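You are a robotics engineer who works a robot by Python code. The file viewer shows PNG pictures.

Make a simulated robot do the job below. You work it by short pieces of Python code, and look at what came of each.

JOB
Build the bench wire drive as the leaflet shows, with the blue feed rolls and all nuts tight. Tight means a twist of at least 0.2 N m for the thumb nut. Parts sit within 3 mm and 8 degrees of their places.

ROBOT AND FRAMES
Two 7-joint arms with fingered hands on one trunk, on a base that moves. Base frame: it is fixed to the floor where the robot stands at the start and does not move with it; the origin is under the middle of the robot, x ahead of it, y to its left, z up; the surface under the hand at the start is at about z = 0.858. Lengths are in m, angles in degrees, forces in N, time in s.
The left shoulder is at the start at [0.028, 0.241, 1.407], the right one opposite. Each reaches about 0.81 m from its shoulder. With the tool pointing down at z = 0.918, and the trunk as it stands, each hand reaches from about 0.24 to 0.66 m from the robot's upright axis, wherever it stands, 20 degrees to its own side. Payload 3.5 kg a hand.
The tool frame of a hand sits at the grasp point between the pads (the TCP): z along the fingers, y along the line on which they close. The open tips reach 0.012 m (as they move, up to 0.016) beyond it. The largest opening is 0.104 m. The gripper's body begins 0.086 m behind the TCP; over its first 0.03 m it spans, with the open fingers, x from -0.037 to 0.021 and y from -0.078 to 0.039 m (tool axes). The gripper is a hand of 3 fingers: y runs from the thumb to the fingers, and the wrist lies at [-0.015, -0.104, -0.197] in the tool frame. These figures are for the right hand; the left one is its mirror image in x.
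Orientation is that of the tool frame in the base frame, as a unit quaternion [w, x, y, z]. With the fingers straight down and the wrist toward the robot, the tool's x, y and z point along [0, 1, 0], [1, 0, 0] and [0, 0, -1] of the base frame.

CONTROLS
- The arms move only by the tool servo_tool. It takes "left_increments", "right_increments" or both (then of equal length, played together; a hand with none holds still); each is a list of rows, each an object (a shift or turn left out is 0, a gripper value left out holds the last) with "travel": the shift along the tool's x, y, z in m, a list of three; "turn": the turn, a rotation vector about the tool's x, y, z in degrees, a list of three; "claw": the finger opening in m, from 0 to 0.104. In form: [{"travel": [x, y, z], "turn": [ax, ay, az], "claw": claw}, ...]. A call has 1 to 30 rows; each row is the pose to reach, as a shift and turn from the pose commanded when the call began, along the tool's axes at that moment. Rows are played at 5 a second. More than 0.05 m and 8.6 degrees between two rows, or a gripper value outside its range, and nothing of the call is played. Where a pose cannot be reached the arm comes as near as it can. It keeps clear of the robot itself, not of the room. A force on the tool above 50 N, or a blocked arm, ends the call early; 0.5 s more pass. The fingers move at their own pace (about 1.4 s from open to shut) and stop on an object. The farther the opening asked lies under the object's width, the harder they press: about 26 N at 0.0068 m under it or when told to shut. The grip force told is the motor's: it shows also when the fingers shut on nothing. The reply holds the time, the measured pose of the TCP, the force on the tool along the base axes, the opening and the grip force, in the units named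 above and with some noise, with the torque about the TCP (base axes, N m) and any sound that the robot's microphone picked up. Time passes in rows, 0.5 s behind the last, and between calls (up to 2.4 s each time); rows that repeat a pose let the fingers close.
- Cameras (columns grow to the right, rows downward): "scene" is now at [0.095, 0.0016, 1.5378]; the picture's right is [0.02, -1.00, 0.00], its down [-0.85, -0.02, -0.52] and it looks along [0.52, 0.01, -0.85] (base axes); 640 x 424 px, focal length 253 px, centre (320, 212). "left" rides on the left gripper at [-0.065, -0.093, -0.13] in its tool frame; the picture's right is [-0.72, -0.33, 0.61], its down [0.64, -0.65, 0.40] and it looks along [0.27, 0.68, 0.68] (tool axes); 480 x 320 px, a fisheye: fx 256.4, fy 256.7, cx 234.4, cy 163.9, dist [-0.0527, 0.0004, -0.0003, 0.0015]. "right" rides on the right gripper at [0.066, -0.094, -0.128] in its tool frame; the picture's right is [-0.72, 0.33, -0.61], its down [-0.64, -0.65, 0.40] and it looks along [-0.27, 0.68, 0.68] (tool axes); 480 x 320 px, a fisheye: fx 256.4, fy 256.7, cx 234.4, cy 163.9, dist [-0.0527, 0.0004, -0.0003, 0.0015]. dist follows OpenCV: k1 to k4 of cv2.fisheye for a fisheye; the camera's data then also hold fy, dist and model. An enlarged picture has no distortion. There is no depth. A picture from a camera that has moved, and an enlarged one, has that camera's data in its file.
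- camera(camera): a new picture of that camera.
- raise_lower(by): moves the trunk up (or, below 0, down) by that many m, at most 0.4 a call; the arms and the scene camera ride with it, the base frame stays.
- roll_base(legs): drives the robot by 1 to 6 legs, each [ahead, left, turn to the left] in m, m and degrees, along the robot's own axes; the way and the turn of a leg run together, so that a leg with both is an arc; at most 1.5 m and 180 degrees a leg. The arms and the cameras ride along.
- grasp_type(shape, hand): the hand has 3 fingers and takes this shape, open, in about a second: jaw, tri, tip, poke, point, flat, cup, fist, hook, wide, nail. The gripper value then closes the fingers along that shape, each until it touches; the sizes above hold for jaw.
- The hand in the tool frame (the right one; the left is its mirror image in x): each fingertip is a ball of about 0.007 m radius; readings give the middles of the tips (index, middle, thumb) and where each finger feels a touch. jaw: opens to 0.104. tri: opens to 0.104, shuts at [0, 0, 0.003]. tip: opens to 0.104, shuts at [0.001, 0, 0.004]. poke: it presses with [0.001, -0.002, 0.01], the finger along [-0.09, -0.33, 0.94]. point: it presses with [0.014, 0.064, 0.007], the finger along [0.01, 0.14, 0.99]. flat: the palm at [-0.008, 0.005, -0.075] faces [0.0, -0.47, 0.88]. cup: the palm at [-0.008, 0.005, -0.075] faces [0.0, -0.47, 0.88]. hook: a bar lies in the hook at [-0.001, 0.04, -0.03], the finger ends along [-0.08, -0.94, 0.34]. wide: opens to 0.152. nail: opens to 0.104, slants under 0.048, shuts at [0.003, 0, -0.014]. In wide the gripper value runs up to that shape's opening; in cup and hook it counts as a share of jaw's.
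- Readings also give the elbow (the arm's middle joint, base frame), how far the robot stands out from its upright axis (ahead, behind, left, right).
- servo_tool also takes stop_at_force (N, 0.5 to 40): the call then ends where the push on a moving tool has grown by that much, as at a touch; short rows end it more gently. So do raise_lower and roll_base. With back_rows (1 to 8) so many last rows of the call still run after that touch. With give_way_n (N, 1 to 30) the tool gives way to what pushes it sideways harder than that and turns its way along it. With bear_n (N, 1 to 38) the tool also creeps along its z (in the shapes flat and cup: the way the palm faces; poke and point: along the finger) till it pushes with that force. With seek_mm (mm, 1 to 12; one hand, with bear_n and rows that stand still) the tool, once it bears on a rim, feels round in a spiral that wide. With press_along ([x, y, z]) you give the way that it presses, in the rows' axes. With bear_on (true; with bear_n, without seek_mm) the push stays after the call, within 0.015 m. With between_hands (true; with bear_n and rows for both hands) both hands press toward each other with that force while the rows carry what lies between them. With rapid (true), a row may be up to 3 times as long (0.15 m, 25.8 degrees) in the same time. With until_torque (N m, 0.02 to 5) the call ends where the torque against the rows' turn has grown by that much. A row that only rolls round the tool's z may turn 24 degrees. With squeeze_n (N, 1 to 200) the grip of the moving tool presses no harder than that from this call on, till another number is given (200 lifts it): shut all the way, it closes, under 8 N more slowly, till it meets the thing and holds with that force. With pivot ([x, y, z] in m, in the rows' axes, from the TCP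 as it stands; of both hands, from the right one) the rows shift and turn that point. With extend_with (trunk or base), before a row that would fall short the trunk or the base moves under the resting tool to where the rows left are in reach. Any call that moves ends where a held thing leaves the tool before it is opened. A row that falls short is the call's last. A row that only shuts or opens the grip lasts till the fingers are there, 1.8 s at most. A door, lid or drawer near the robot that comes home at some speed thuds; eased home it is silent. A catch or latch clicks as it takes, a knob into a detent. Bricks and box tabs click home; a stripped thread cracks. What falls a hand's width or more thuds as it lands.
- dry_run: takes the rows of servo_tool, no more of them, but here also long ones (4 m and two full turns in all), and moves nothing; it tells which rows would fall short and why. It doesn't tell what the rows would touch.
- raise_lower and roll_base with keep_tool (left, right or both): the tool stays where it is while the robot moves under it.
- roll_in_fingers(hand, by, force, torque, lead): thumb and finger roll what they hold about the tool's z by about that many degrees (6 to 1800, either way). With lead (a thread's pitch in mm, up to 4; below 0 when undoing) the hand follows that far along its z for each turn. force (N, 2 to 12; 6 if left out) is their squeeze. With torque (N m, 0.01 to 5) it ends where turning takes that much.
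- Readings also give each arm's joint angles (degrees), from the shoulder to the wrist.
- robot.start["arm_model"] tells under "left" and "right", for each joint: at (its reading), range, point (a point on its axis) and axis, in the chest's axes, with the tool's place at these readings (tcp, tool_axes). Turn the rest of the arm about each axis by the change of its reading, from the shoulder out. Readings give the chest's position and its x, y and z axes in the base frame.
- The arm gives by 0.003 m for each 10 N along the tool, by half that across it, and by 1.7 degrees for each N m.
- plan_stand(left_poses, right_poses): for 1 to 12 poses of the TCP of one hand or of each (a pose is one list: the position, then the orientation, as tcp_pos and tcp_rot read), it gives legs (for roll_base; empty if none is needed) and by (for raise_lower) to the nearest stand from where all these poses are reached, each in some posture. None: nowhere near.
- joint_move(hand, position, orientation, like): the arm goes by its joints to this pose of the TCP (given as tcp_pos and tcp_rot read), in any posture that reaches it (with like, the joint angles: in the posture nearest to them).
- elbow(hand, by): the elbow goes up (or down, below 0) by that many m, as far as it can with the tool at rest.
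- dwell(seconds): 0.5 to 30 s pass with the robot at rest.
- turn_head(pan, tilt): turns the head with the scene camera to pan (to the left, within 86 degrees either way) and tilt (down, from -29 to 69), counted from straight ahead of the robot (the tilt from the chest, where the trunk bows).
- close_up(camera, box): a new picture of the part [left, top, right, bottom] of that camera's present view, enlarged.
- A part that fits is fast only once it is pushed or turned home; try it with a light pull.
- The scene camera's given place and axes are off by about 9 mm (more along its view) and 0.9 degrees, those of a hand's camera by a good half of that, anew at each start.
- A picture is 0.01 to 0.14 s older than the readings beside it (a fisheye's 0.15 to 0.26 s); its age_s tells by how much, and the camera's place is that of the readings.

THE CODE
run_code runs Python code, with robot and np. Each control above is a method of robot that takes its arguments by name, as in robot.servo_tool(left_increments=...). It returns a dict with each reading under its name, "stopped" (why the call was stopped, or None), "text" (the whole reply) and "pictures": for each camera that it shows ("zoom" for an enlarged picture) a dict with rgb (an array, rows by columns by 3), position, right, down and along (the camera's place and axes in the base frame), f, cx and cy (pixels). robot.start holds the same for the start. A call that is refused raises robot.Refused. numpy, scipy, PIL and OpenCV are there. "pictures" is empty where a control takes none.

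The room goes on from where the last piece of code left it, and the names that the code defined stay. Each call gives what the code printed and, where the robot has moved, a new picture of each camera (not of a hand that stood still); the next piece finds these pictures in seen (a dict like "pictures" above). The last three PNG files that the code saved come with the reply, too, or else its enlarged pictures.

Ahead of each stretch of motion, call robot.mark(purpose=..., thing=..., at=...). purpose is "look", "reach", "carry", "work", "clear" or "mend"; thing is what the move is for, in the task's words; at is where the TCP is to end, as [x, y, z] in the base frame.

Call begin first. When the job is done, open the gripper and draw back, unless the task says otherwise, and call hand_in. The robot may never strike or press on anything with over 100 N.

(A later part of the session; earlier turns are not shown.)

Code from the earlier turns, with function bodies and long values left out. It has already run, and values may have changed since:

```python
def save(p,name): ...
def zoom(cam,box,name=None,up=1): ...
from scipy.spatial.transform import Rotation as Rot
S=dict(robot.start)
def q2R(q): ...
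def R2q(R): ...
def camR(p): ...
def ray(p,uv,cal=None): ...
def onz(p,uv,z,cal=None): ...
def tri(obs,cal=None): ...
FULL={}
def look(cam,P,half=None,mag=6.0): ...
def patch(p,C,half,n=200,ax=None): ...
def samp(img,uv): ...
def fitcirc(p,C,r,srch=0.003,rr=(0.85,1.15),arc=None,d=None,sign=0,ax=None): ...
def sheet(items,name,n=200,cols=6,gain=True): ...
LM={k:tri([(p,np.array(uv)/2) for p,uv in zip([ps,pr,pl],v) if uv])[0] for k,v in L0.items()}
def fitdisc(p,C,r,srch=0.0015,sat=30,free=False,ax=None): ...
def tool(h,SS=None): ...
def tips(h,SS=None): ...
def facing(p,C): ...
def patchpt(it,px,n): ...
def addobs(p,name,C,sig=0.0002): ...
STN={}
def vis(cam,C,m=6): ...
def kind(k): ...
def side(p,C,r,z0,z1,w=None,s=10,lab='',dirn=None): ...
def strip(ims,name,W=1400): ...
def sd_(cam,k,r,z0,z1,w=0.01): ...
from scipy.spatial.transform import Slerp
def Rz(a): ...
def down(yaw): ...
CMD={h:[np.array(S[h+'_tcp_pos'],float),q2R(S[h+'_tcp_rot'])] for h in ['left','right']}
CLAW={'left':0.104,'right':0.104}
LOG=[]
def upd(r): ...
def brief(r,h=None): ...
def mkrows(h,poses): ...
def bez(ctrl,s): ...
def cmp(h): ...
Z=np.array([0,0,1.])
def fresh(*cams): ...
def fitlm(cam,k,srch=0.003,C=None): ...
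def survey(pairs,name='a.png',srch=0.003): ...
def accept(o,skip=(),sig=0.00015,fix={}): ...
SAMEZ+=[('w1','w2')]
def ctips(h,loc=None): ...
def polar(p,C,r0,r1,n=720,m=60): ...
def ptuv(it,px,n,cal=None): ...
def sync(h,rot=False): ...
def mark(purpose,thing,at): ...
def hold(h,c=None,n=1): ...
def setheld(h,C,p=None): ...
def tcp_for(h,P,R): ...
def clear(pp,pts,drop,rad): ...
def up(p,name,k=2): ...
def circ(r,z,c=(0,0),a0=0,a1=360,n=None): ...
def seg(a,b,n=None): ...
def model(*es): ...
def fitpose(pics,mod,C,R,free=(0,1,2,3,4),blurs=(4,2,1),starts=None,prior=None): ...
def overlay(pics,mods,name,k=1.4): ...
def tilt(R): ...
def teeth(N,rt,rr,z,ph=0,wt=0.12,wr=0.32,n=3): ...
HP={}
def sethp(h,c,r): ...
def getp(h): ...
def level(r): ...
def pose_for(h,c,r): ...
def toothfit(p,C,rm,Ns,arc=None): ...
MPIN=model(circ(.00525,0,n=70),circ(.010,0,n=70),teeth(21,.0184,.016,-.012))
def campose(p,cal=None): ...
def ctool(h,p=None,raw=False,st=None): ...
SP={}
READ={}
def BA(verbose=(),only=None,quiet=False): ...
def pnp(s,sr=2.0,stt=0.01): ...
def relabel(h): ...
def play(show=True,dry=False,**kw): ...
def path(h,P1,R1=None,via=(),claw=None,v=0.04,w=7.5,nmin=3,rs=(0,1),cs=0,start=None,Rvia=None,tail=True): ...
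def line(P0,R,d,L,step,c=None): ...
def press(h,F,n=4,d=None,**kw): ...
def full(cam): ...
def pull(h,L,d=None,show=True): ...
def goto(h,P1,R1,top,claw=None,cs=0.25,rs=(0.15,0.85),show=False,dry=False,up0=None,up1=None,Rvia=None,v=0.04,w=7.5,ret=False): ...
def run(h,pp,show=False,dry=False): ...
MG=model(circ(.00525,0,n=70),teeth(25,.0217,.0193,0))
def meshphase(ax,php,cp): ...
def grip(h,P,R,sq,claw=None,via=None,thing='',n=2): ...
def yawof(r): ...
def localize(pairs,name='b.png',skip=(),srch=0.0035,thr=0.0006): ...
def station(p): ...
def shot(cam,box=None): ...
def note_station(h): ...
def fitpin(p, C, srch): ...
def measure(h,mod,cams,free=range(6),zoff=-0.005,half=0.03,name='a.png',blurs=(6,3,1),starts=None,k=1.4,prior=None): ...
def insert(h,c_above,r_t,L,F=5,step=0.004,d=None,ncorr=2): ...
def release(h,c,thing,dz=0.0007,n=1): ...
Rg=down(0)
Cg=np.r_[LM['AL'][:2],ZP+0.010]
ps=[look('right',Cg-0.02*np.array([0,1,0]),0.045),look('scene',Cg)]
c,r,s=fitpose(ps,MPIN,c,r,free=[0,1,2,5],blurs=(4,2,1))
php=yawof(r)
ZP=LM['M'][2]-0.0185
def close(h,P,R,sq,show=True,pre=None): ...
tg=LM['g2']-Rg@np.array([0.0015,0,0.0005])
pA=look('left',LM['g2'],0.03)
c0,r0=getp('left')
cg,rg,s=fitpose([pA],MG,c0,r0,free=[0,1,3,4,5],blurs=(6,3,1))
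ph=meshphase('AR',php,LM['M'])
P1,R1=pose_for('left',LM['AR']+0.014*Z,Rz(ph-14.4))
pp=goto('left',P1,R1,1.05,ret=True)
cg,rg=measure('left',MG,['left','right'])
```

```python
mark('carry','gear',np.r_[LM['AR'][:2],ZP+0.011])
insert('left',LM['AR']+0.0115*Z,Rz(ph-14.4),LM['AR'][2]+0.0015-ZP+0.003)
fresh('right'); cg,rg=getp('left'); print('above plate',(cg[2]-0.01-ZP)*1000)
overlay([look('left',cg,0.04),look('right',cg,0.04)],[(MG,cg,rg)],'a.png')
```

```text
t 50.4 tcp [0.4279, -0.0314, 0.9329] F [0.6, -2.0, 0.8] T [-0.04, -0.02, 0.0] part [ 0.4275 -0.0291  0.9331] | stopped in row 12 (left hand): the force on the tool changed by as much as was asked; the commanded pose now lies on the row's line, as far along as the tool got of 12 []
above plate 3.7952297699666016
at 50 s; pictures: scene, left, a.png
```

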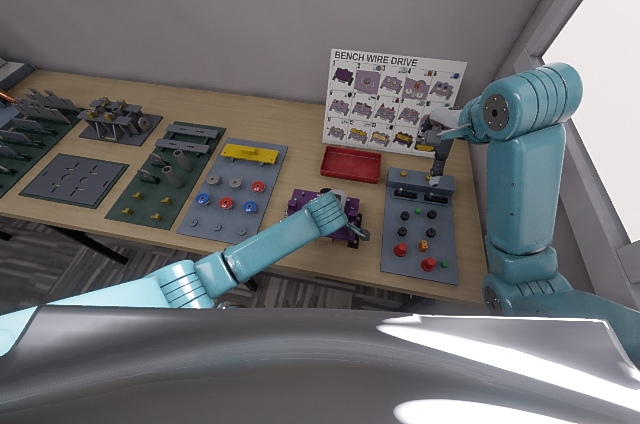

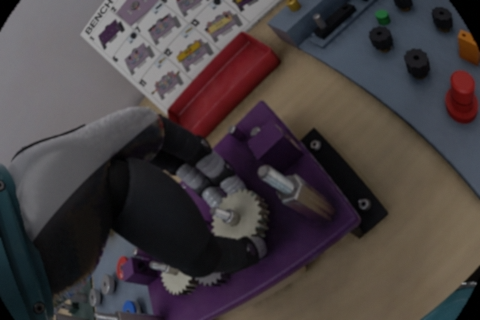

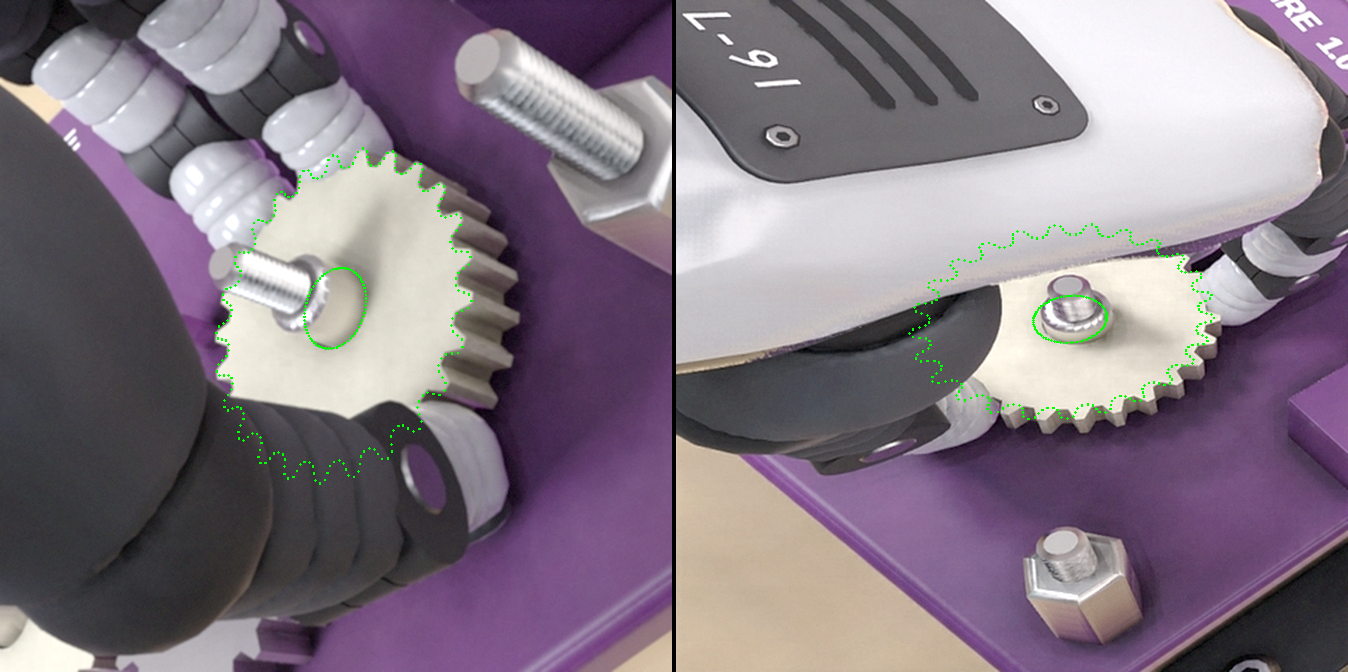

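```python
release('left',0.048,'gear',n=2)
ob=(LM['o1']+LM['o2'])/2; d=LM['o1']-LM['o2']; yob=np.degrees(np.arctan2(d[1],d[0])); print(ob,yob)
mark('reach','orange guide block',ob)
r=upd(robot.grasp_type(shape='tip',hand='right')); brief(r,'right'); CLAW['right']=0.104
KS=0.994
def aim(h,P): 
    P0=CMD[h][0]; return P0+(np.asarray(P)-P0)*np.array([KS,KS,1])
WL=LM['b1']+np.array([0,0,0.11])
pl_=goto('left',WL,down(-30),1.06,claw=0.054,ret=True,up1=1.04); clear(pl_,['SL','AL'],0.012,0.04)
tg=ob+0.035*Z
pr_=path('right',tg,down(yob),via=[tg+0.12*Z],claw=0.034)
print(len(pl_),len(pr_))
play(left=pl_,right=pr_)
fresh()
save(look('right',CMD['right'][0],0.05),'a.png'); save(look('scene',CMD['right'][0]),'b.png')
```

```text
released [0.429, -0.0316, 0.9329] [-0.7, 0.0, 0.3] 0.0482 None
[ 0.3803 -0.2868  0.8846] -0.03266189868129841
   clock: 52.8
   right_tcp_pos: [0.4439, -0.2072, 1.1628]
   right_tcp_rot: [0.0, 0.706, 0.708, 0.0]
   right_force: [0.2, -0.1, -0.8]
   right_wrist_torque: [-0.01, 0.02, -0.01]
   right_opening: 0.1033
   right_finger_force: 0.2
   right_shape: tip
   right_fingertips: [[0.0016, 0.0579, 0.0031], [-0.0089, -0.0029, -0.045], [0.0004, -0.0582, 0.0018]]
   right_joint angles: [25.2, 13.2, -12.1, 126.1, 10.4, -110.0, 18.6]
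clear AL 63.7
15 11
   clock: 54.5
   left_tcp_pos: [0.4397, 0.0159, 1.032]
   left_tcp_rot: [-0.007, 0.787, 0.617, 0.013]
   left_force: [0.5, 1.2, -0.2]
   left_wrist_torque: [-0.01, 0.02, 0.0]
   left_opening: 0.0531
   left_finger_force: 0.1
   left_shape: jaw
   left_fingertips: [[-0.0058, 0.0344, 0.0041], [0.0102, 0.0343, 0.0039], [-0.0002, -0.0345, 0.0022]]
   left_joint angles: [29.4, 9.7, -51.2, 103.0, 3.8, -84.5, 39.5]
   right_tcp_pos: [0.4, -0.2641, 1.0478]
   right_tcp_rot: [-0.002, 0.707, 0.708, 0.0]
   right_force: [-0.4, 0.1, 0.0]
   right_wrist_torque: [0.03, 0.01, 0.0]
   right_opening: 0.03
   right_finger_force: 14.6
   right_shape: tip
   right_fingertips: [[0.0016, 0.0107, 0.0006], [-0.0079, -0.0048, -0.0498], [0.0013, -0.0136, 0.0002]]
   right_joint angles: [0.1, 19.8, -3.4, 126.0, 13.5, -85.7, 14.2]
   left joints allow a turn about the tool's z of: [140.0, -50.0]
   right joints allow a turn about the tool's z of: [70.0, -220.0]
   the right forearm leant on something, up to 17 N
   stops so far: 1
   stopped in row 7 (right hand): the arm was blocked; the commanded pose is now the measured one
at 55 s; pictures: scene, right, left, a.png, b.png
```

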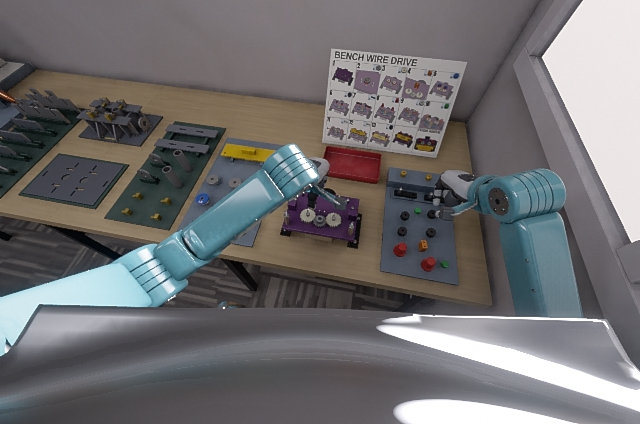

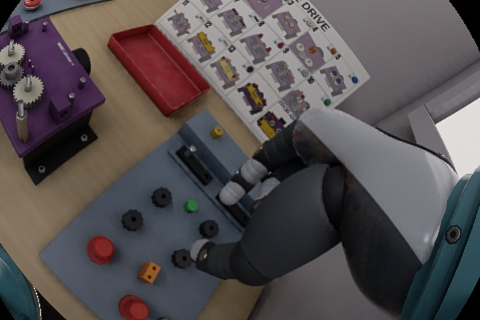

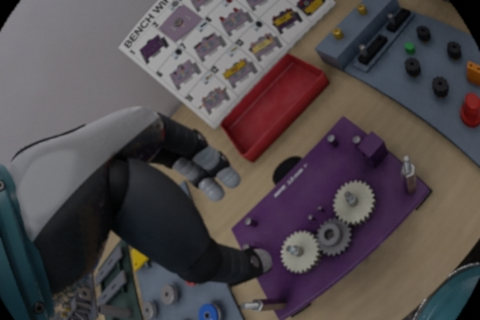

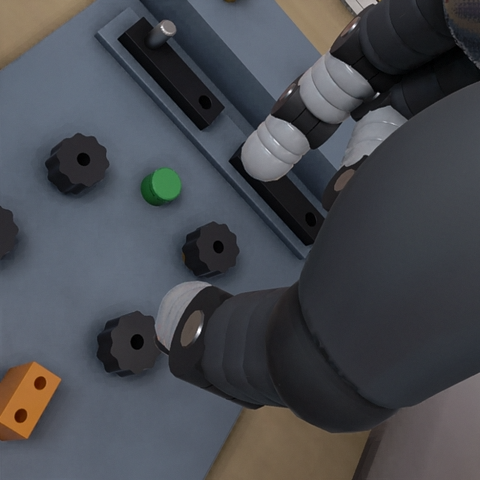

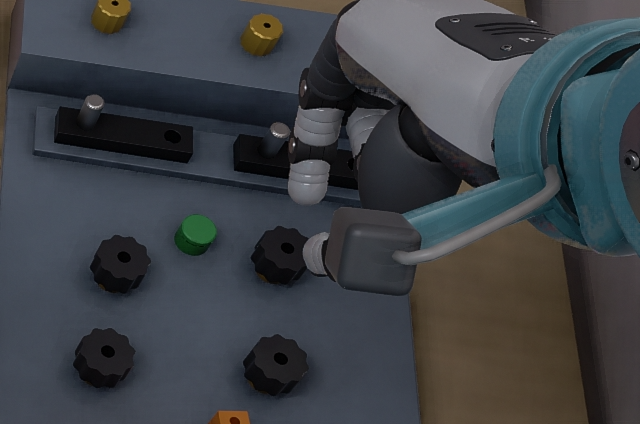

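```python
print(LOG[-1]['text'])
print([ (l['clock'],l['right_elbow']) for l in LOG[-4:]])
up(FULL['scene'],'a.png',2); up(shot('scene',[430,120,640,424]),'b.png',2); up(shot('right',[230,200,400,320]),'c.png',2)
```

```text
clock: 54.5
left_tcp_pos: [0.4397, 0.0159, 1.032]
left_tcp_rot: [-0.007, 0.787, 0.617, 0.013]
left_force: [0.5, 1.2, -0.2]
left_wrist_torque: [-0.01, 0.02, 0.0]
left_opening: 0.0531
left_finger_force: 0.1
left_shape: jaw
left_fingertips: [[-0.0058, 0.0344, 0.0041], [0.0102, 0.0343, 0.0039], [-0.0002, -0.0345, 0.0022]]
left_joint angles: [29.4, 9.7, -51.2, 103.0, 3.8, -84.5, 39.5]
left_elbow: [0.1837, 0.272, 1.1536]
right_tcp_pos: [0.4, -0.2641, 1.0478]
right_tcp_rot: [-0.002, 0.707, 0.708, 0.0]
right_force: [-0.4, 0.1, 0.0]
right_wrist_torque: [0.03, 0.01, 0.0]
right_opening: 0.03
right_finger_force: 14.6
right_shape: tip
right_fingertips: [[0.0016, 0.0107, 0.0006], [-0.0079, -0.0048, -0.0498], [0.0013, -0.0136, 0.0002]]
right_joint angles: [0.1, 19.8, -3.4, 126.0, 13.5, -85.7, 14.2]
right_elbow: [0.0525, -0.341, 1.122]
left joints allow a turn about the tool's z of: [140.0, -50.0]
right joints allow a turn about the tool's z of: [70.0, -220.0]
the right forearm leant on something, up to 17 N
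trunk travel left (down, up): [-0.502, 0.252]
robot x, y, heading: [0.0012, -0.0022, 0.2]
stands out: [0.51, 0.24, 0.333, 0.404]
chest position: [0.0089, -0.0009, 1.4075]
chest axes: [[0.9998, 0.0, -0.0222], [0.0, 1.0, 0.0], [0.0222, 0.0, 0.9998]]
head pan, tilt: [1.3, 58.7]
stops so far: 1
stopped in row 7 (right hand): the arm was blocked; the commanded pose is now the measured one
[(50.4, [0.1736, -0.3031, 1.1468]), (51.9, [0.1736, -0.3031, 1.1468]), (52.8, [0.1736, -0.3031, 1.1468]), (54.5, [0.0525, -0.341, 1.122])]
at 55 s; pictures: a.png, b.png, c.png
```

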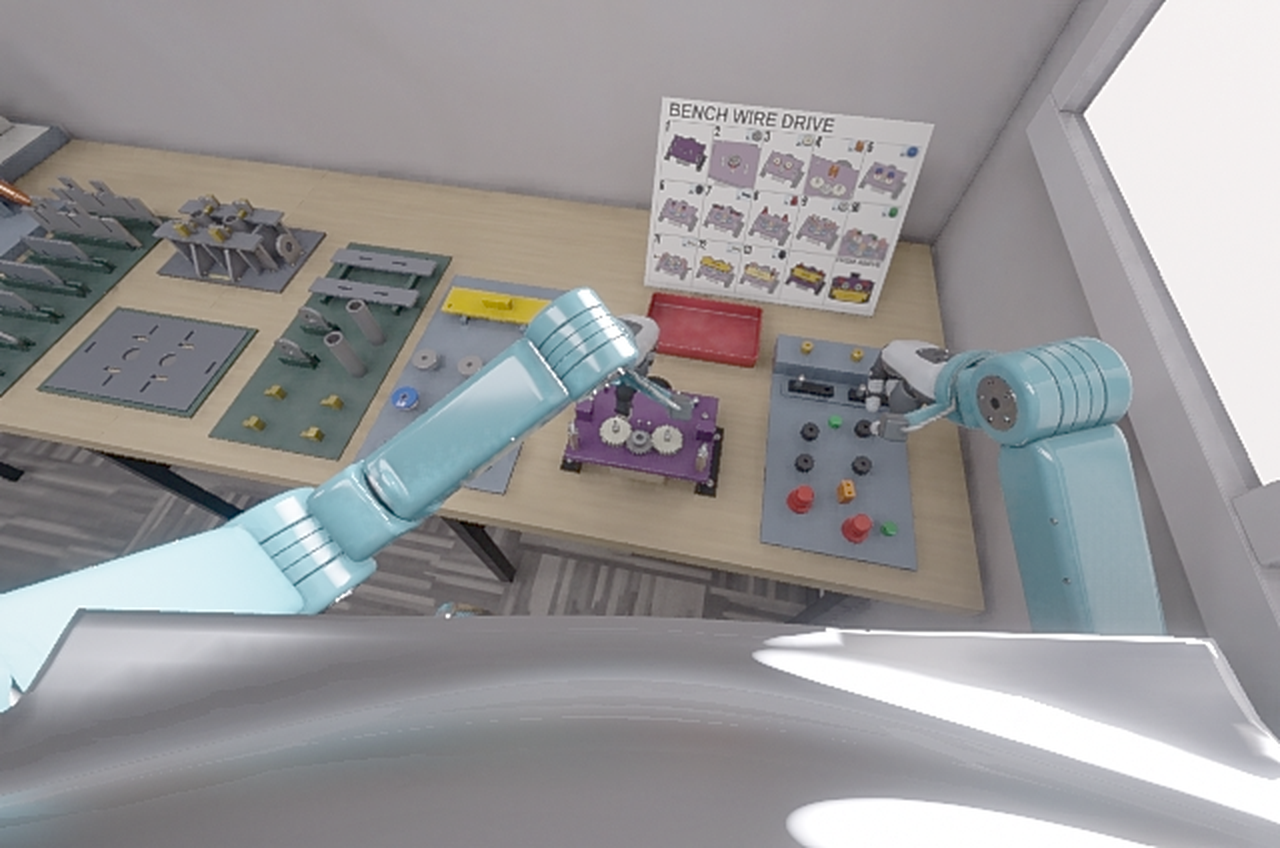

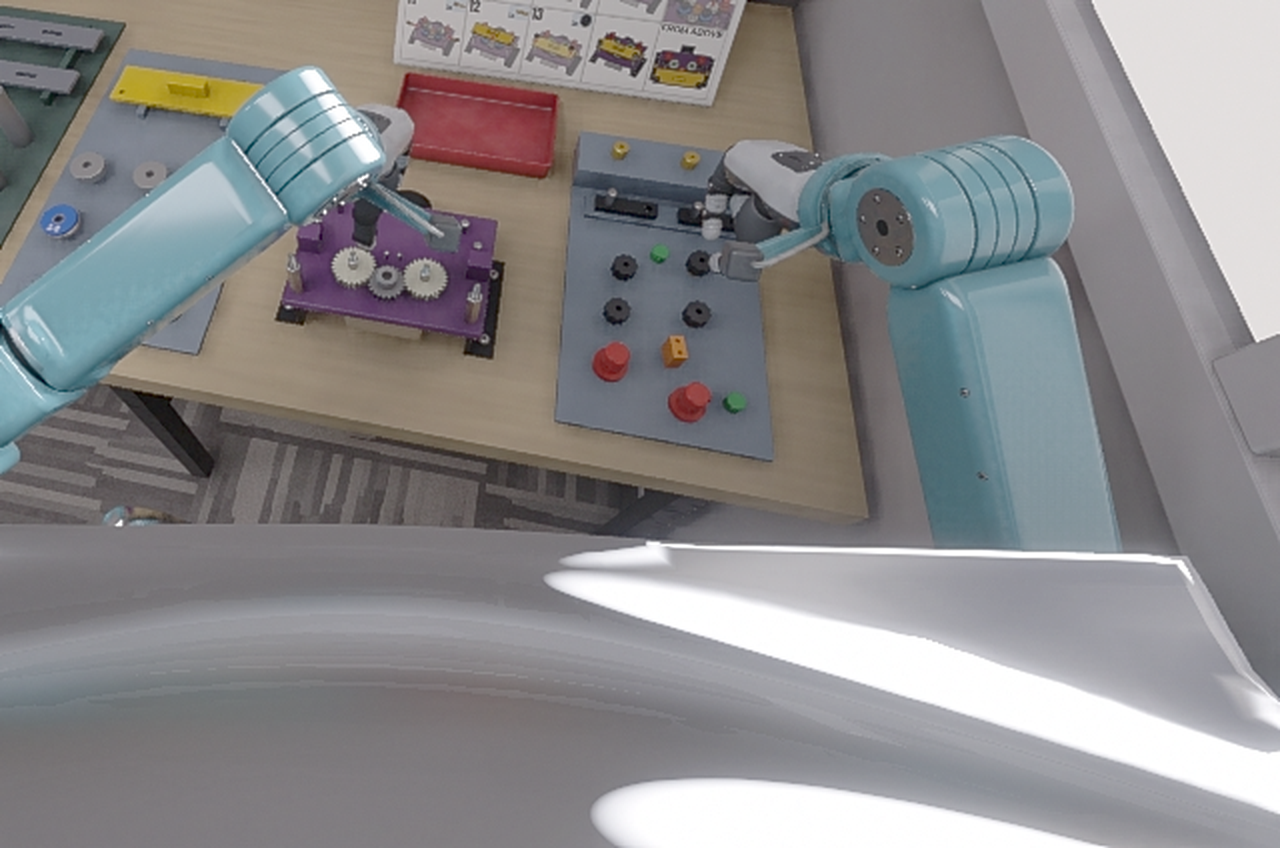

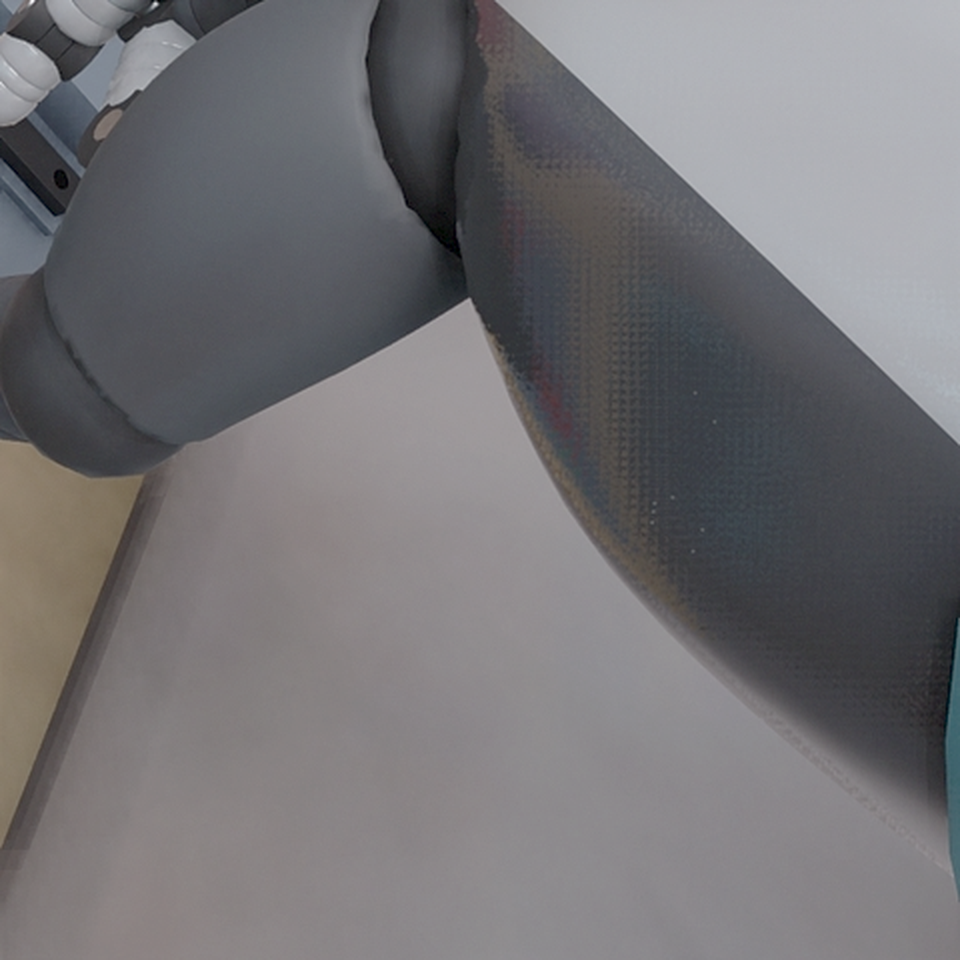

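```python
f=FULL['scene']; zt=0.853
A_=onz(f,(466,121.5),zt); B_=onz(f,(492.5,305),zt); C_=onz(f,(50,225),zt); print(A_,B_,C_)
d=A_-B_; print('edge yaw',np.degrees(np.arctan2(d[1],d[0])))
YB=-9.55; Vb=Rz(YB)@np.array([1.,0,0]); Ub=Rz(YB)@np.array([0,1.,0])
print('table right edge u',A_@Ub,B_@Ub,'front v',B_@Vb,C_@Vb,'elbow u',np.array(S['right_elbow'])@Ub)
for k in['AL','AR','o1','n2','c2','z2','k1','b1','b2','w2']: print(k,round(LM[k]@Vb,3),round(LM[k]@Ub,3))
AM=robot.start['arm_model']
def fk(h,q):
    m=AM[h]; R=np.eye(3); t=np.zeros(3); pts=[];axs=[]
    for a0,a,p,ax in zip(m['at'],q,m['point'],m['axis']):
        p=np.array(p); ax=np.array(ax); ax=ax/np.linalg.norm(ax); pts.append(R@p+t); axs.append(R@ax)
        Rj=Rot.from_rotvec(ax*np.radians(a-a0)).as_matrix(); t=t+R@(p-Rj@p); R=R@Rj
    Rt=np.array(m['tool_axes']).T; u_,s_,v_=np.linalg.svd(Rt)
    return R@np.array(m['tcp'])+t,R@u_@v_,np.array(pts),np.array(axs)
def chest(SS=None):
    SS=SS or S; u_,s_,v_=np.linalg.svd(np.array(SS['chest axes']).T); return np.array(SS['chest position']),u_@v_
def iksim(h,poses,q=None,ch=None):
    q=np.array(S[h+'_joint angles'] if q is None else q,float); tc,Rc=ch or chest(); rg=np.array(AM[h]['range']); out=[]
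    for P,R,*_ in poses:
        Pl=Rc.T@(P-tc); Rl=Rc.T@R
        for it in range(30):
            t,Rt,pts,axs=fk(h,q); e=np.r_[Pl-t,0.2*Rot.from_matrix(Rl@Rt.T).as_rotvec()]
            if np.linalg.norm(e)<2e-4: break
            e=e*min(1,0.015/np.linalg.norm(e)); J=np.vstack([np.cross(axs,t-pts).T,0.2*axs.T]); w=np.ones(7)
            for _ in range(3):
                Jw=J*w; dq=np.degrees(w*(Jw.T@np.linalg.solve(Jw@Jw.T+1e-5*np.eye(6),e))); bad=((q+dq>rg[:,1])|(q+dq<rg[:,0]))&(w>0)
                if not bad.any(): break
                w[bad]=0
            q=np.clip(q+dq,rg[:,0],rg[:,1])
        t,Rt,pts,axs=fk(h,q); out.append((q.copy(),tc+Rc@pts[3],tc+Rc@pts[5],np.linalg.norm(Pl-t)))
    return out
# check the predictor against logged moves
L=[l for l in LOG if 'left_joint angles' in l]
for a,b in zip(L[:-1],L[1:]):
    for h in['left','right']:
        P0,Ra=tool(h,a); P1,Rb=tool(h,b)
        if np.linalg.norm(P1-P0)>0.08:
            o_=iksim(h,path(h,P1,Rb,start=(P0,Ra),via=[np.r_[P0[:2],1.05],np.r_[P1[:2],1.05]]),a[h+'_joint angles'],chest(b))[-1]
            print(h,o_[0].round(0),b[h+'_joint angles'],o_[1].round(3),b[h+'_elbow'])
```

```text
[ 0.9386 -0.5674  0.853 ] [ 0.2283 -0.4442  0.853 ] [0.4297 0.838  0.853 ]
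edge yaw -9.838665944070936
table right edge u -0.40381708946857 -0.40018476614613185 front v 0.298810849678313 0.28468134250864363 elbow u -0.3275639648545829
AL 0.428 0.113
AR 0.428 0.041
o1 0.429 -0.219
n2 0.47 -0.243
c2 0.383 -0.281
z2 0.659 -0.233
k1 0.401 -0.158
b1 0.453 0.307
b2 0.453 0.464
w2 0.532 0.464
left [  9.  -8. -34.  94. -23. -75.  34.] [21.4, 4.3, -51.8, 94.5, -10.7, -80.8, 52.9] [0.094 0.18  1.117] [0.1504, 0.2418, 1.1306]
left [  7.  42. -29.  96.  19. -48.  35.] [5.5, 41.3, -27.1, 96.1, 19.4, -48.1, 33.5] [0.074 0.432 1.177] [0.0717, 0.4272, 1.1729]
left [ 22.  11. -49.  97.   0. -74.  42.] [23.8, 12.0, -50.2, 96.6, 1.2, -74.2, 43.6] [0.155 0.278 1.134] [0.1592, 0.2822, 1.1403]
left [ 10.  45. -30.  78.  33. -34.  21.] [9.1, 43.6, -27.2, 78.2, 33.2, -34.9, 18.9] [0.087 0.443 1.19 ] [0.0868, 0.4388, 1.1843]
left [ 24.   2. -54.  90.  -5. -74.  46.] [26.7, 3.2, -56.5, 89.4, -3.4, -74.5, 48.9] [0.164 0.227 1.136] [0.1726, 0.2324, 1.1403]
left [ 29.  10. -52. 103.   4. -85.  40.] [29.4, 9.7, -51.2, 103.0, 3.8, -84.5, 39.5] [0.187 0.271 1.15 ] [0.1837, 0.272, 1.1536]
right [  0.  21.  -4. 126.  14. -86.  15.] [0.1, 19.8, -3.4, 126.0, 13.5, -85.7, 14.2] [ 0.053 -0.347  1.124] [0.0525, -0.341, 1.122]
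at 55 s; pictures: none, as the robot has not moved
```

```python
def vu(v,u,z): return v*Vb+u*Ub+z*Z
def Rv(a): return Rot.from_rotvec(Vb*np.radians(a)).as_matrix()
def dense(ws):
    out=[]
    for (P0,Ra),(P1,Rb) in zip(ws[:-1],ws[1:]):
        n=max(2,int(np.linalg.norm(P1-P0)/0.04),int(np.degrees(Rot.from_matrix(Ra.T@Rb).magnitude())/10)); sl=Slerp([0,1],Rot.from_matrix(np.array([Ra,Rb])))
        out.append([(P0+(P1-P0)*i/n,sl(i/n).as_matrix()) for i in range(1,n+1)])
    return out
def trial(h,ws,v0,u0,names):
    tc,Rc=chest(); Rr=Rz(YB); off=vu(v0,u0,0); ch=(Rr@tc+off,Rr@Rc); t,R=tool(h); q=None; res=[]
    for nm,sg in zip(names,dense([(Rr@t+off,Rr@R)]+ws)):
        o_=iksim(h,sg,q,ch); q=o_[-1][0]; res.append(f"{nm}:{min(x[1]@Ub for x in o_):.2f}"+(f"!{max(x[3] for x in o_)*1000:.0f}" if max(x[3] for x in o_)>0.002 else ''))
    print(h,v0,u0,' '.join(res))
WR=[('blk',vu(.425,-.219,.885),down(0)),('up',vu(.44,-.05,1.03),down(40)),('blkP',vu(.449,.077,.945),down(80.5)),('up',vu(.44,-.05,1.03),down(40)),('n2',vu(.47,-.243,.876),down(0)),('AL',vu(.428,.113,.96),down(10)),
 ('ap1',vu(.60,-.148,.89),down(20)),('armR',vu(.47,.041,.945),down(20)),('ap2',vu(.60,-.243,.89),down(-60)),('up',vu(.53,-.05,1.03),down(30)),('armL',vu(.47,.113,.945),down(120)),('up',vu(.44,-.05,1.03),down(40)),('k2',vu(.375,-.236,.885),down(0)),('RL',vu(.497,.143,.95),down(0)),
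 ('c2',vu(.383,-.281,.868),down(0)),('capR',vu(.47,.041,.95),down(80)),('z1',vu(.659,-.153,.9),down(YB)),('up',vu(.55,-.15,1.0),Rv(45)@down(YB)),('nozR',vu(.449,-.03,.932),Rv(90)@down(YB))]
WLf=[('b1',vu(.453,.307,.877),down(-20)),('AR',vu(.428,.041,.942),down(-20)),('b2',vu(.453,.464,.877),down(-20)),('AL',vu(.428,.113,.942),down(-20)),('w1',vu(.532,.385,.877),down(-40)),('rolR',vu(.47,.041,.94),down(-100)),('w2',vu(.532,.464,.877),down(-40)),('rolL',vu(.47,.113,.94),down(-100)),('guard',vu(.67,.385,.89),down(YB)),('guardP',vu(.425,.077,.99),down(YB))]
for u0 in(0.10,0.14,0.18):
    trial('right',[w[1:] for w in WR],0,u0,[w[0] for w in WR]); trial('left',[w[1:] for w in WLf],0,u0,[w[0] for w in WLf])
print((Rv(90)@down(YB))[:,2]@Ub)
zoom('scene',[405,110,450,160],'a.png',2)
```

```text
right 0 0.1 blk:-0.26 up:-0.27 blkP:-0.24 up:-0.26 n2:-0.27 AL:-0.25 ap1:-0.19!3 armR:-0.20 ap2:-0.16!4 up:-0.19 armL:-0.19!14 up:-0.24 k2:-0.27 RL:-0.24 c2:-0.28 capR:-0.29 z1:-0.19!22 up:-0.26 nozR:-0.24!4
left 0 0.1 b1:0.40 AR:0.30 b2:0.33 AL:0.36 w1:0.39 rolR:0.30 w2:0.34 rolL:0.37 guard:0.37!36 guardP:0.36!13
right 0 0.14 blk:-0.24 up:-0.25 blkP:-0.23 up:-0.24 n2:-0.25 AL:-0.23 ap1:-0.17!8 armR:-0.18 ap2:-0.14!7 up:-0.18 armL:-0.18!9 up:-0.22 k2:-0.23 RL:-0.20 c2:-0.24 capR:-0.25 z1:-0.16!25 up:-0.24!3 nozR:-0.23!6
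left 0 0.14 b1:0.43 AR:0.30 b2:0.34 AL:0.37 w1:0.40 rolR:0.28 w2:0.34 rolL:0.37 guard:0.38!34 guardP:0.36!12
right 0 0.18 blk:-0.22 up:-0.23 blkP:-0.21 up:-0.23 n2:-0.23 AL:-0.21 ap1:-0.14!14 armR:-0.16 ap2:-0.13!12 up:-0.17 armL:-0.16!4 up:-0.20 k2:-0.21 RL:-0.19 c2:-0.22 capR:-0.22 z1:-0.14!28 up:-0.21!9 nozR:-0.20!10
left 0 0.18 b1:0.47 AR:0.31 b2:0.34 AL:0.37 w1:0.41 rolR:0.29!15 w2:0.33 rolL:0.38 guard:0.40!34 guardP:0.34!14
0.9999999999999999
at 55 s; pictures: a.png
```

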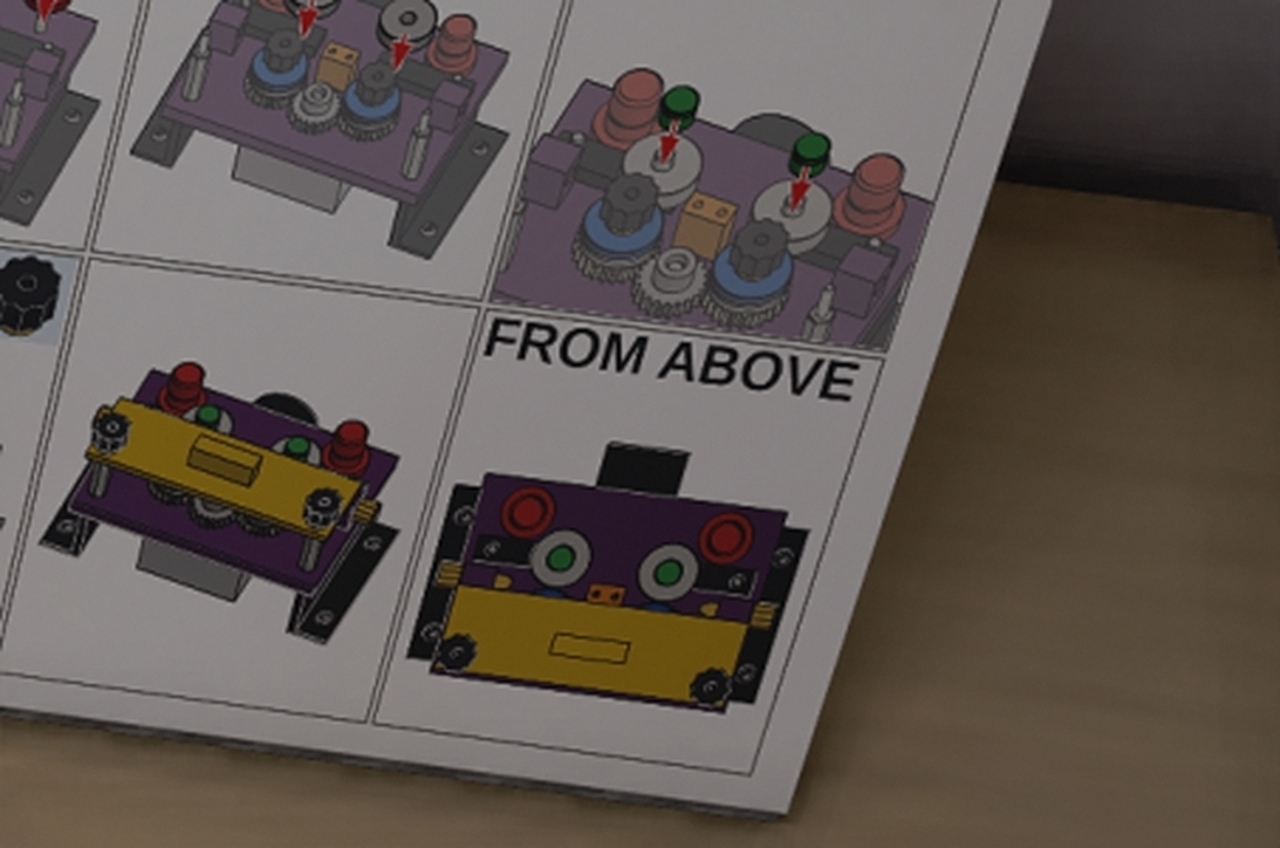

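```python
for v0 in(0.03,0.05):
    trial('right',[w[1:] for w in WR],v0,0.13,[w[0] for w in WR]); trial('left',[w[1:] for w in WLf],v0,0.13,[w[0] for w in WLf])
for uv in[(255,290),(400,305),(8,238)]:
    P=onz(f,uv,0); print(P@Vb,P@Ub)
up(shot('scene',[190,240,330,330]),'a.png',2)
r=robot.plan_stand(right_poses=[[float(x) for x in w[1]]+R2q(w[2]) for w in WR if w[0] in('blk','blkP','ap1','ap2','armL','c2','z1','nozR')],left_poses=[[float(x) for x in w[1]]+R2q(w[2]) for w in WLf if w[0] in('b2','AR','rolR','guard','guardP')]); print(r['text'])
```

```text
right 0.03 0.13 blk:-0.25 up:-0.27 blkP:-0.24 up:-0.26 n2:-0.27 AL:-0.24 ap1:-0.19 armR:-0.19 ap2:-0.14 up:-0.19 armL:-0.19 up:-0.22 k2:-0.23 RL:-0.19 c2:-0.25 capR:-0.26 z1:-0.18!4 up:-0.23 nozR:-0.21
left 0.03 0.13 b1:0.43 AR:0.31 b2:0.34 AL:0.37 w1:0.40 rolR:0.33 w2:0.38 rolL:0.40 guard:0.39!13 guardP:0.37
right 0.05 0.13 blk:-0.25 up:-0.27 blkP:-0.25 up:-0.27 n2:-0.28 AL:-0.25 ap1:-0.20 armR:-0.20 ap2:-0.14 up:-0.19 armL:-0.19 up:-0.22 k2:-0.23 RL:-0.19 c2:-0.26 capR:-0.27 z1:-0.20 up:-0.22 nozR:-0.20
left 0.05 0.13 b1:0.43 AR:0.31 b2:0.35 AL:0.37 w1:0.41 rolR:0.35 w2:0.39 rolL:0.42 guard:0.39 guardP:0.28!247
0.3837159620937722 0.46926561337343936
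0.46327905103051015 -0.3857230741228261
0.39425278686457116 2.2046155551170914
legs: [[0.075, 0.15, 0.0]]
by: -0.3
at 55 s; pictures: scene, a.png
```

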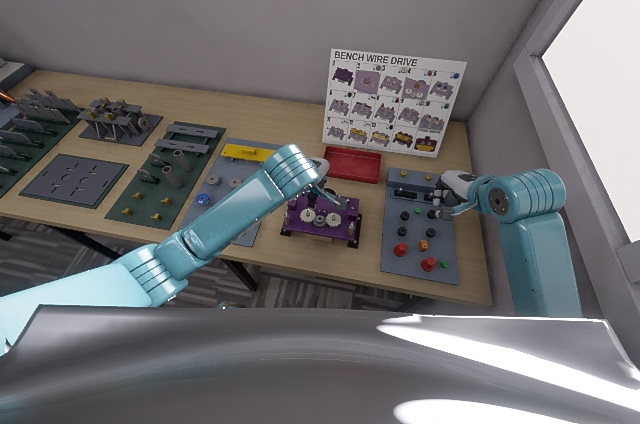

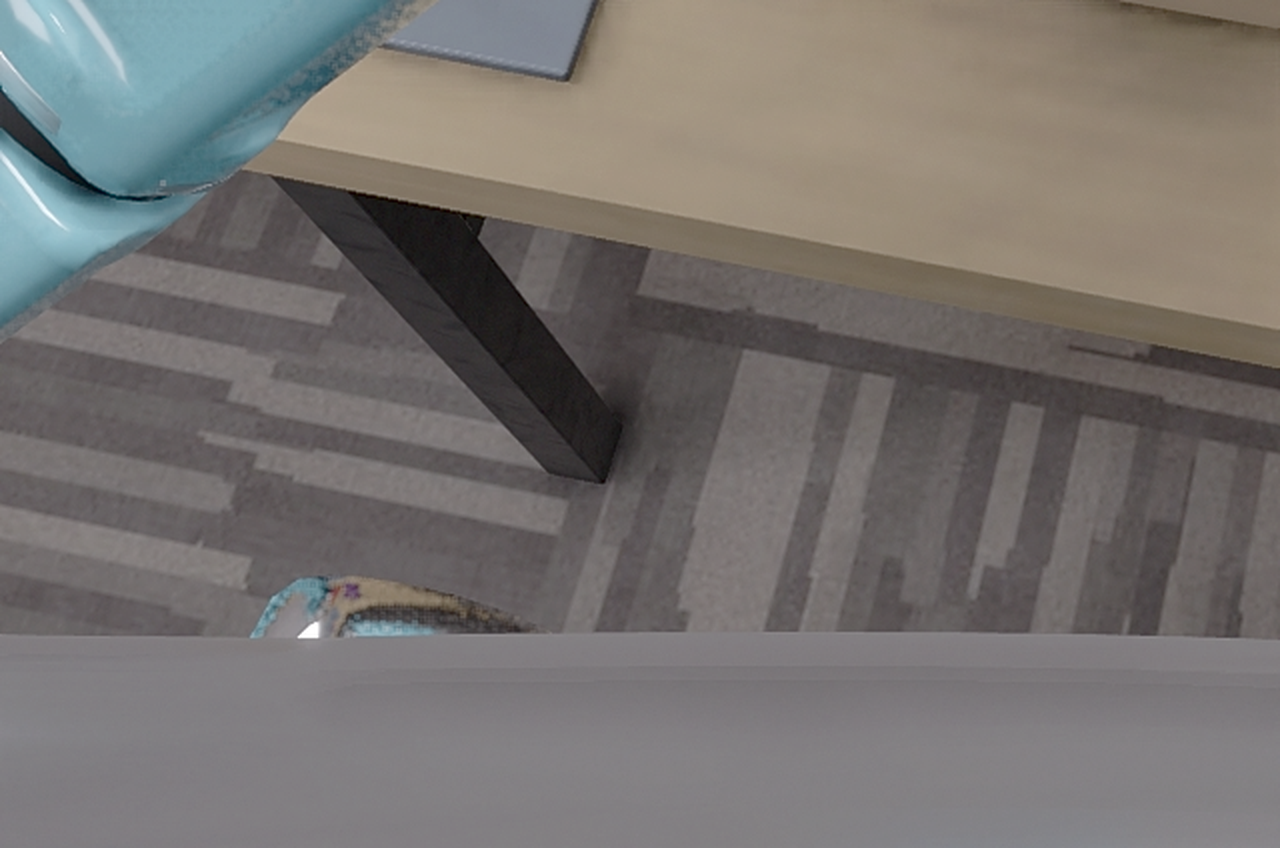

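```python
mark('mend','room for the right elbow',vu(0.445,-0.134,1.048))
r=upd(robot.roll_base(legs=[[0.055,0.126,-9.6]])); print(r['text'])
for h in['left','right']: CMD[h]=list(tool(h)); CMD[h][1]=q2R(np.array(S[h+'_tcp_rot'])/np.linalg.norm(S[h+'_tcp_rot']))
fresh(); print(FULL['scene']['position'])
o=survey({'left':['AL','AR','SR','RR','RL','PR','n1'],'right':['AL','AR','SR','RR','n1','n3','z1','o1'],'scene':['AL','AR','SL','SR','n1','n3','z1','b1','w1','r1']},'b.png',srch=0.006)
```

```text
clock: 56.4
left_tcp_pos: [0.4987, 0.0619, 1.0327]
left_tcp_rot: [-0.006, 0.836, 0.549, 0.012]
left_force: [-0.3, 0.5, 0.1]
left_wrist_torque: [0.04, -0.03, 0.0]
left_opening: 0.0531
left_finger_force: 0.1
left_shape: jaw
left_fingertips: [[-0.0058, 0.0344, 0.0041], [0.0102, 0.0343, 0.0039], [-0.0002, -0.0345, 0.0022]]
left_joint angles: [29.3, 9.7, -51.2, 103.0, 3.8, -84.5, 39.6]
left_elbow: [0.2916, 0.3518, 1.1538]
right_tcp_pos: [0.4129, -0.2074, 1.0476]
right_tcp_rot: [-0.002, 0.762, 0.647, 0.0]
right_force: [-0.7, -0.2, -0.4]
right_wrist_torque: [0.0, 0.01, -0.01]
right_opening: 0.0347
right_finger_force: 0.0
right_shape: tip
right_fingertips: [[0.0002, 0.0242, 0.0045], [-0.0088, -0.0031, -0.0471], [-0.0001, -0.0253, 0.0025]]
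right_joint angles: [0.1, 19.8, -3.4, 126.1, 13.5, -85.8, 14.2]
right_elbow: [0.0587, -0.2254, 1.1224]
the right forearm leant on something, up to 5 N
trunk travel left (down, up): [-0.502, 0.252]
robot x, y, heading: [0.0618, 0.1198, -9.5]
stands out: [0.509, 0.24, 0.332, 0.405]
chest position: [0.07, 0.1168, 1.4071]
chest axes: [[0.9864, -0.1628, -0.0219], [0.1629, 0.9866, 0.0006], [0.0215, -0.0042, 0.9998]]
head pan, tilt: [1.3, 58.7]
stops so far: 1
[0.1565 0.104  1.5377]
at 56 s; pictures: scene, right, left, b.png
```

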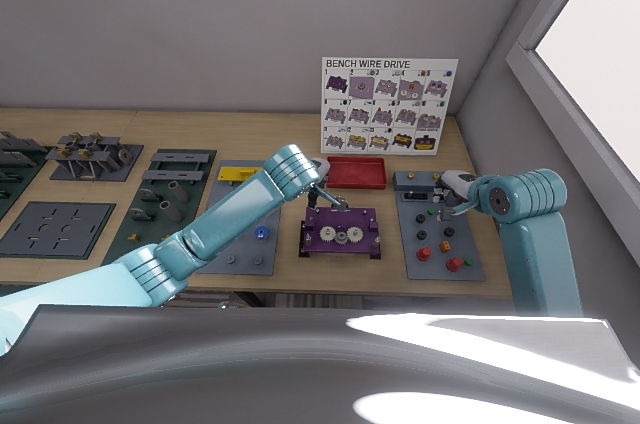

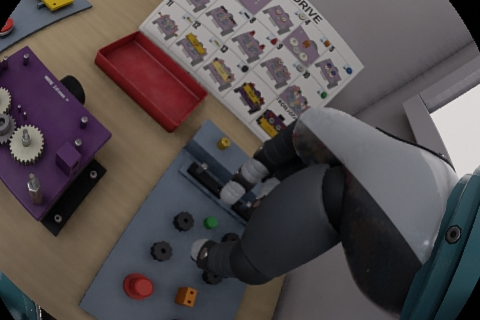

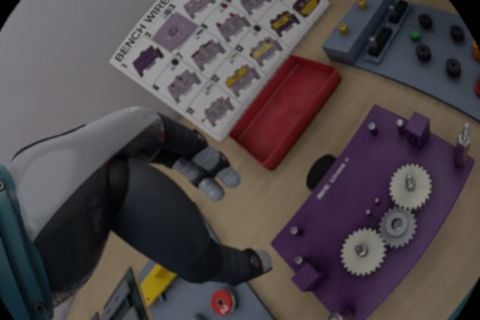

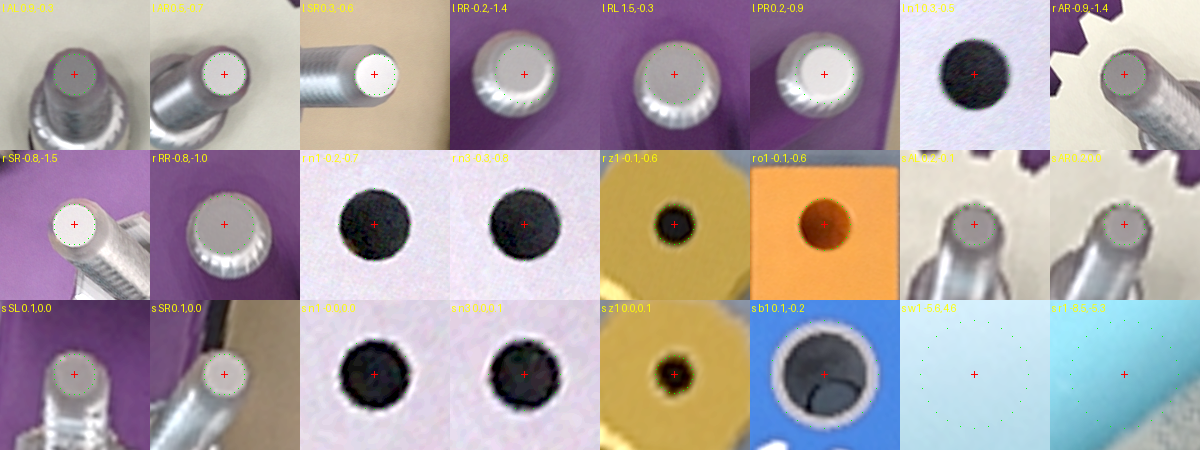

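```python
for h in['left','right']: note_station(h)
accept(o,skip=['s w1','s r1','l RR','l RL','l PR','r RR']); BA(['o1','o2','GL','GR','b1'])
relabel('left'); relabel('right'); ZP=LM['M'][2]-0.0185
def check(h,pp):
    o_=iksim(h,pp); eu=min(x[1]@Ub for x in o_); err=max(x[3] for x in o_); rg=np.array(AM[h]['range']); q=np.array([x[0] for x in o_]); mg=np.minimum(q-rg[:,0],rg[:,1]-q).min(0)
    print(f'  check {h}: elbow u {eu:.3f} z {min(x[1][2] for x in o_):.3f} ik err {err*1000:.1f} end q',o_[-1][0].round(0),'margin',mg.round(0))
    assert h=='left' or eu>-0.298,'elbow near the wall'
    return err
_run=run
def run(h,pp,show=False,dry=False):
    check(h,pp); return _run(h,pp,show,dry)
ob=(LM['o1']+LM['o2'])/2
WL=LM['b1']+np.array([0,0,0.11])
pl_=path('left',WL,down(-35),via=[np.r_[CMD['left'][0][:2]*0.3+WL[:2]*0.7,1.04]]); clear(pl_,['SL','AL'],0.012,0.04)
tg=ob+0.035*Z
pr_=path('right',tg,down(yob),via=[tg+0.08*Z])
check('left',pl_); check('right',pr_)
mark('reach','orange guide block',ob)
r=play(left=pl_,right=pr_,show=False); print(r['stopped'],S['right_elbow'],S['right_fingertips'],S['right_opening'])
o=localize({'left':['AL','AR','SL','SR','b1','r1'],'right':['n1','n3','o1','o2','k1','SR']})
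relabel('left'); relabel('right')
up(look('right',CMD['right'][0]-0.02*Z,0.05),'a.png'); up(look('scene',CMD['right'][0]),'c.png')
```

```text
rms mm 0.121 n 186 cost 165 dof 349 bad: []
scene [-0.174 -0.154 -0.144] [ 3.32  8.73 -6.34] sd [0.07 0.06 0.06] [0.78 0.86 0.83]
left [ 0.471 -0.888  0.217] [ 2.35 -0.14  0.5 ] sd [0.07 0.07 0.07] [0.42 0.4  0.8 ]
right [-0.281  0.038 -0.366] [ 6.62 -3.69  4.16] sd [0.08 0.09 0.07] [0.48 0.45 0.82]
o1 [ 0.3864 -0.2867  0.8848] [0.72 0.52 0.92]
o2 [ 0.3734 -0.2867  0.8848] [0.75 0.54 0.93]
GL [0.4556 0.0082 0.9314] [0.69 0.39 0.78]
GR [ 0.4535 -0.0046  0.9314] [0.68 0.39 0.78]
b1 [0.4974 0.2276 0.8774] [0.71 0.41 0.73]
  check left: elbow u 0.412 z 1.150 ik err 0.2 end q [ 17.  41. -41. 113.  27. -61.  23.] margin [ 83.  36.  97.  29. 137.  31. 134.]
  check right: elbow u -0.255 z 1.124 ik err 0.1 end q [-11.  28.   3. 103.  32. -54.  -8.] margin [ 55.  44. 142.  19. 132.  32. 160.]
None [-0.0018, -0.2633, 1.1426] [[0.0002, 0.0242, 0.0045], [-0.0088, -0.0031, -0.0471], [-0.0001, -0.0253, 0.0025]] 0.0347
rms mm 0.121 n 195 cost 180 dof 373 bad: []
left est-cmd [-1.    0.22  0.13] [-0.07  0.23  0.1 ] stn rot [-0.04  0.08 -0.07]
right est-cmd [-1.85 -0.14  0.62] [-0.01 -0.07  0.19] stn rot [ 0.1   0.04 -0.02]
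at 58 s; pictures: scene, right, left, b.png, a.png, c.png
```

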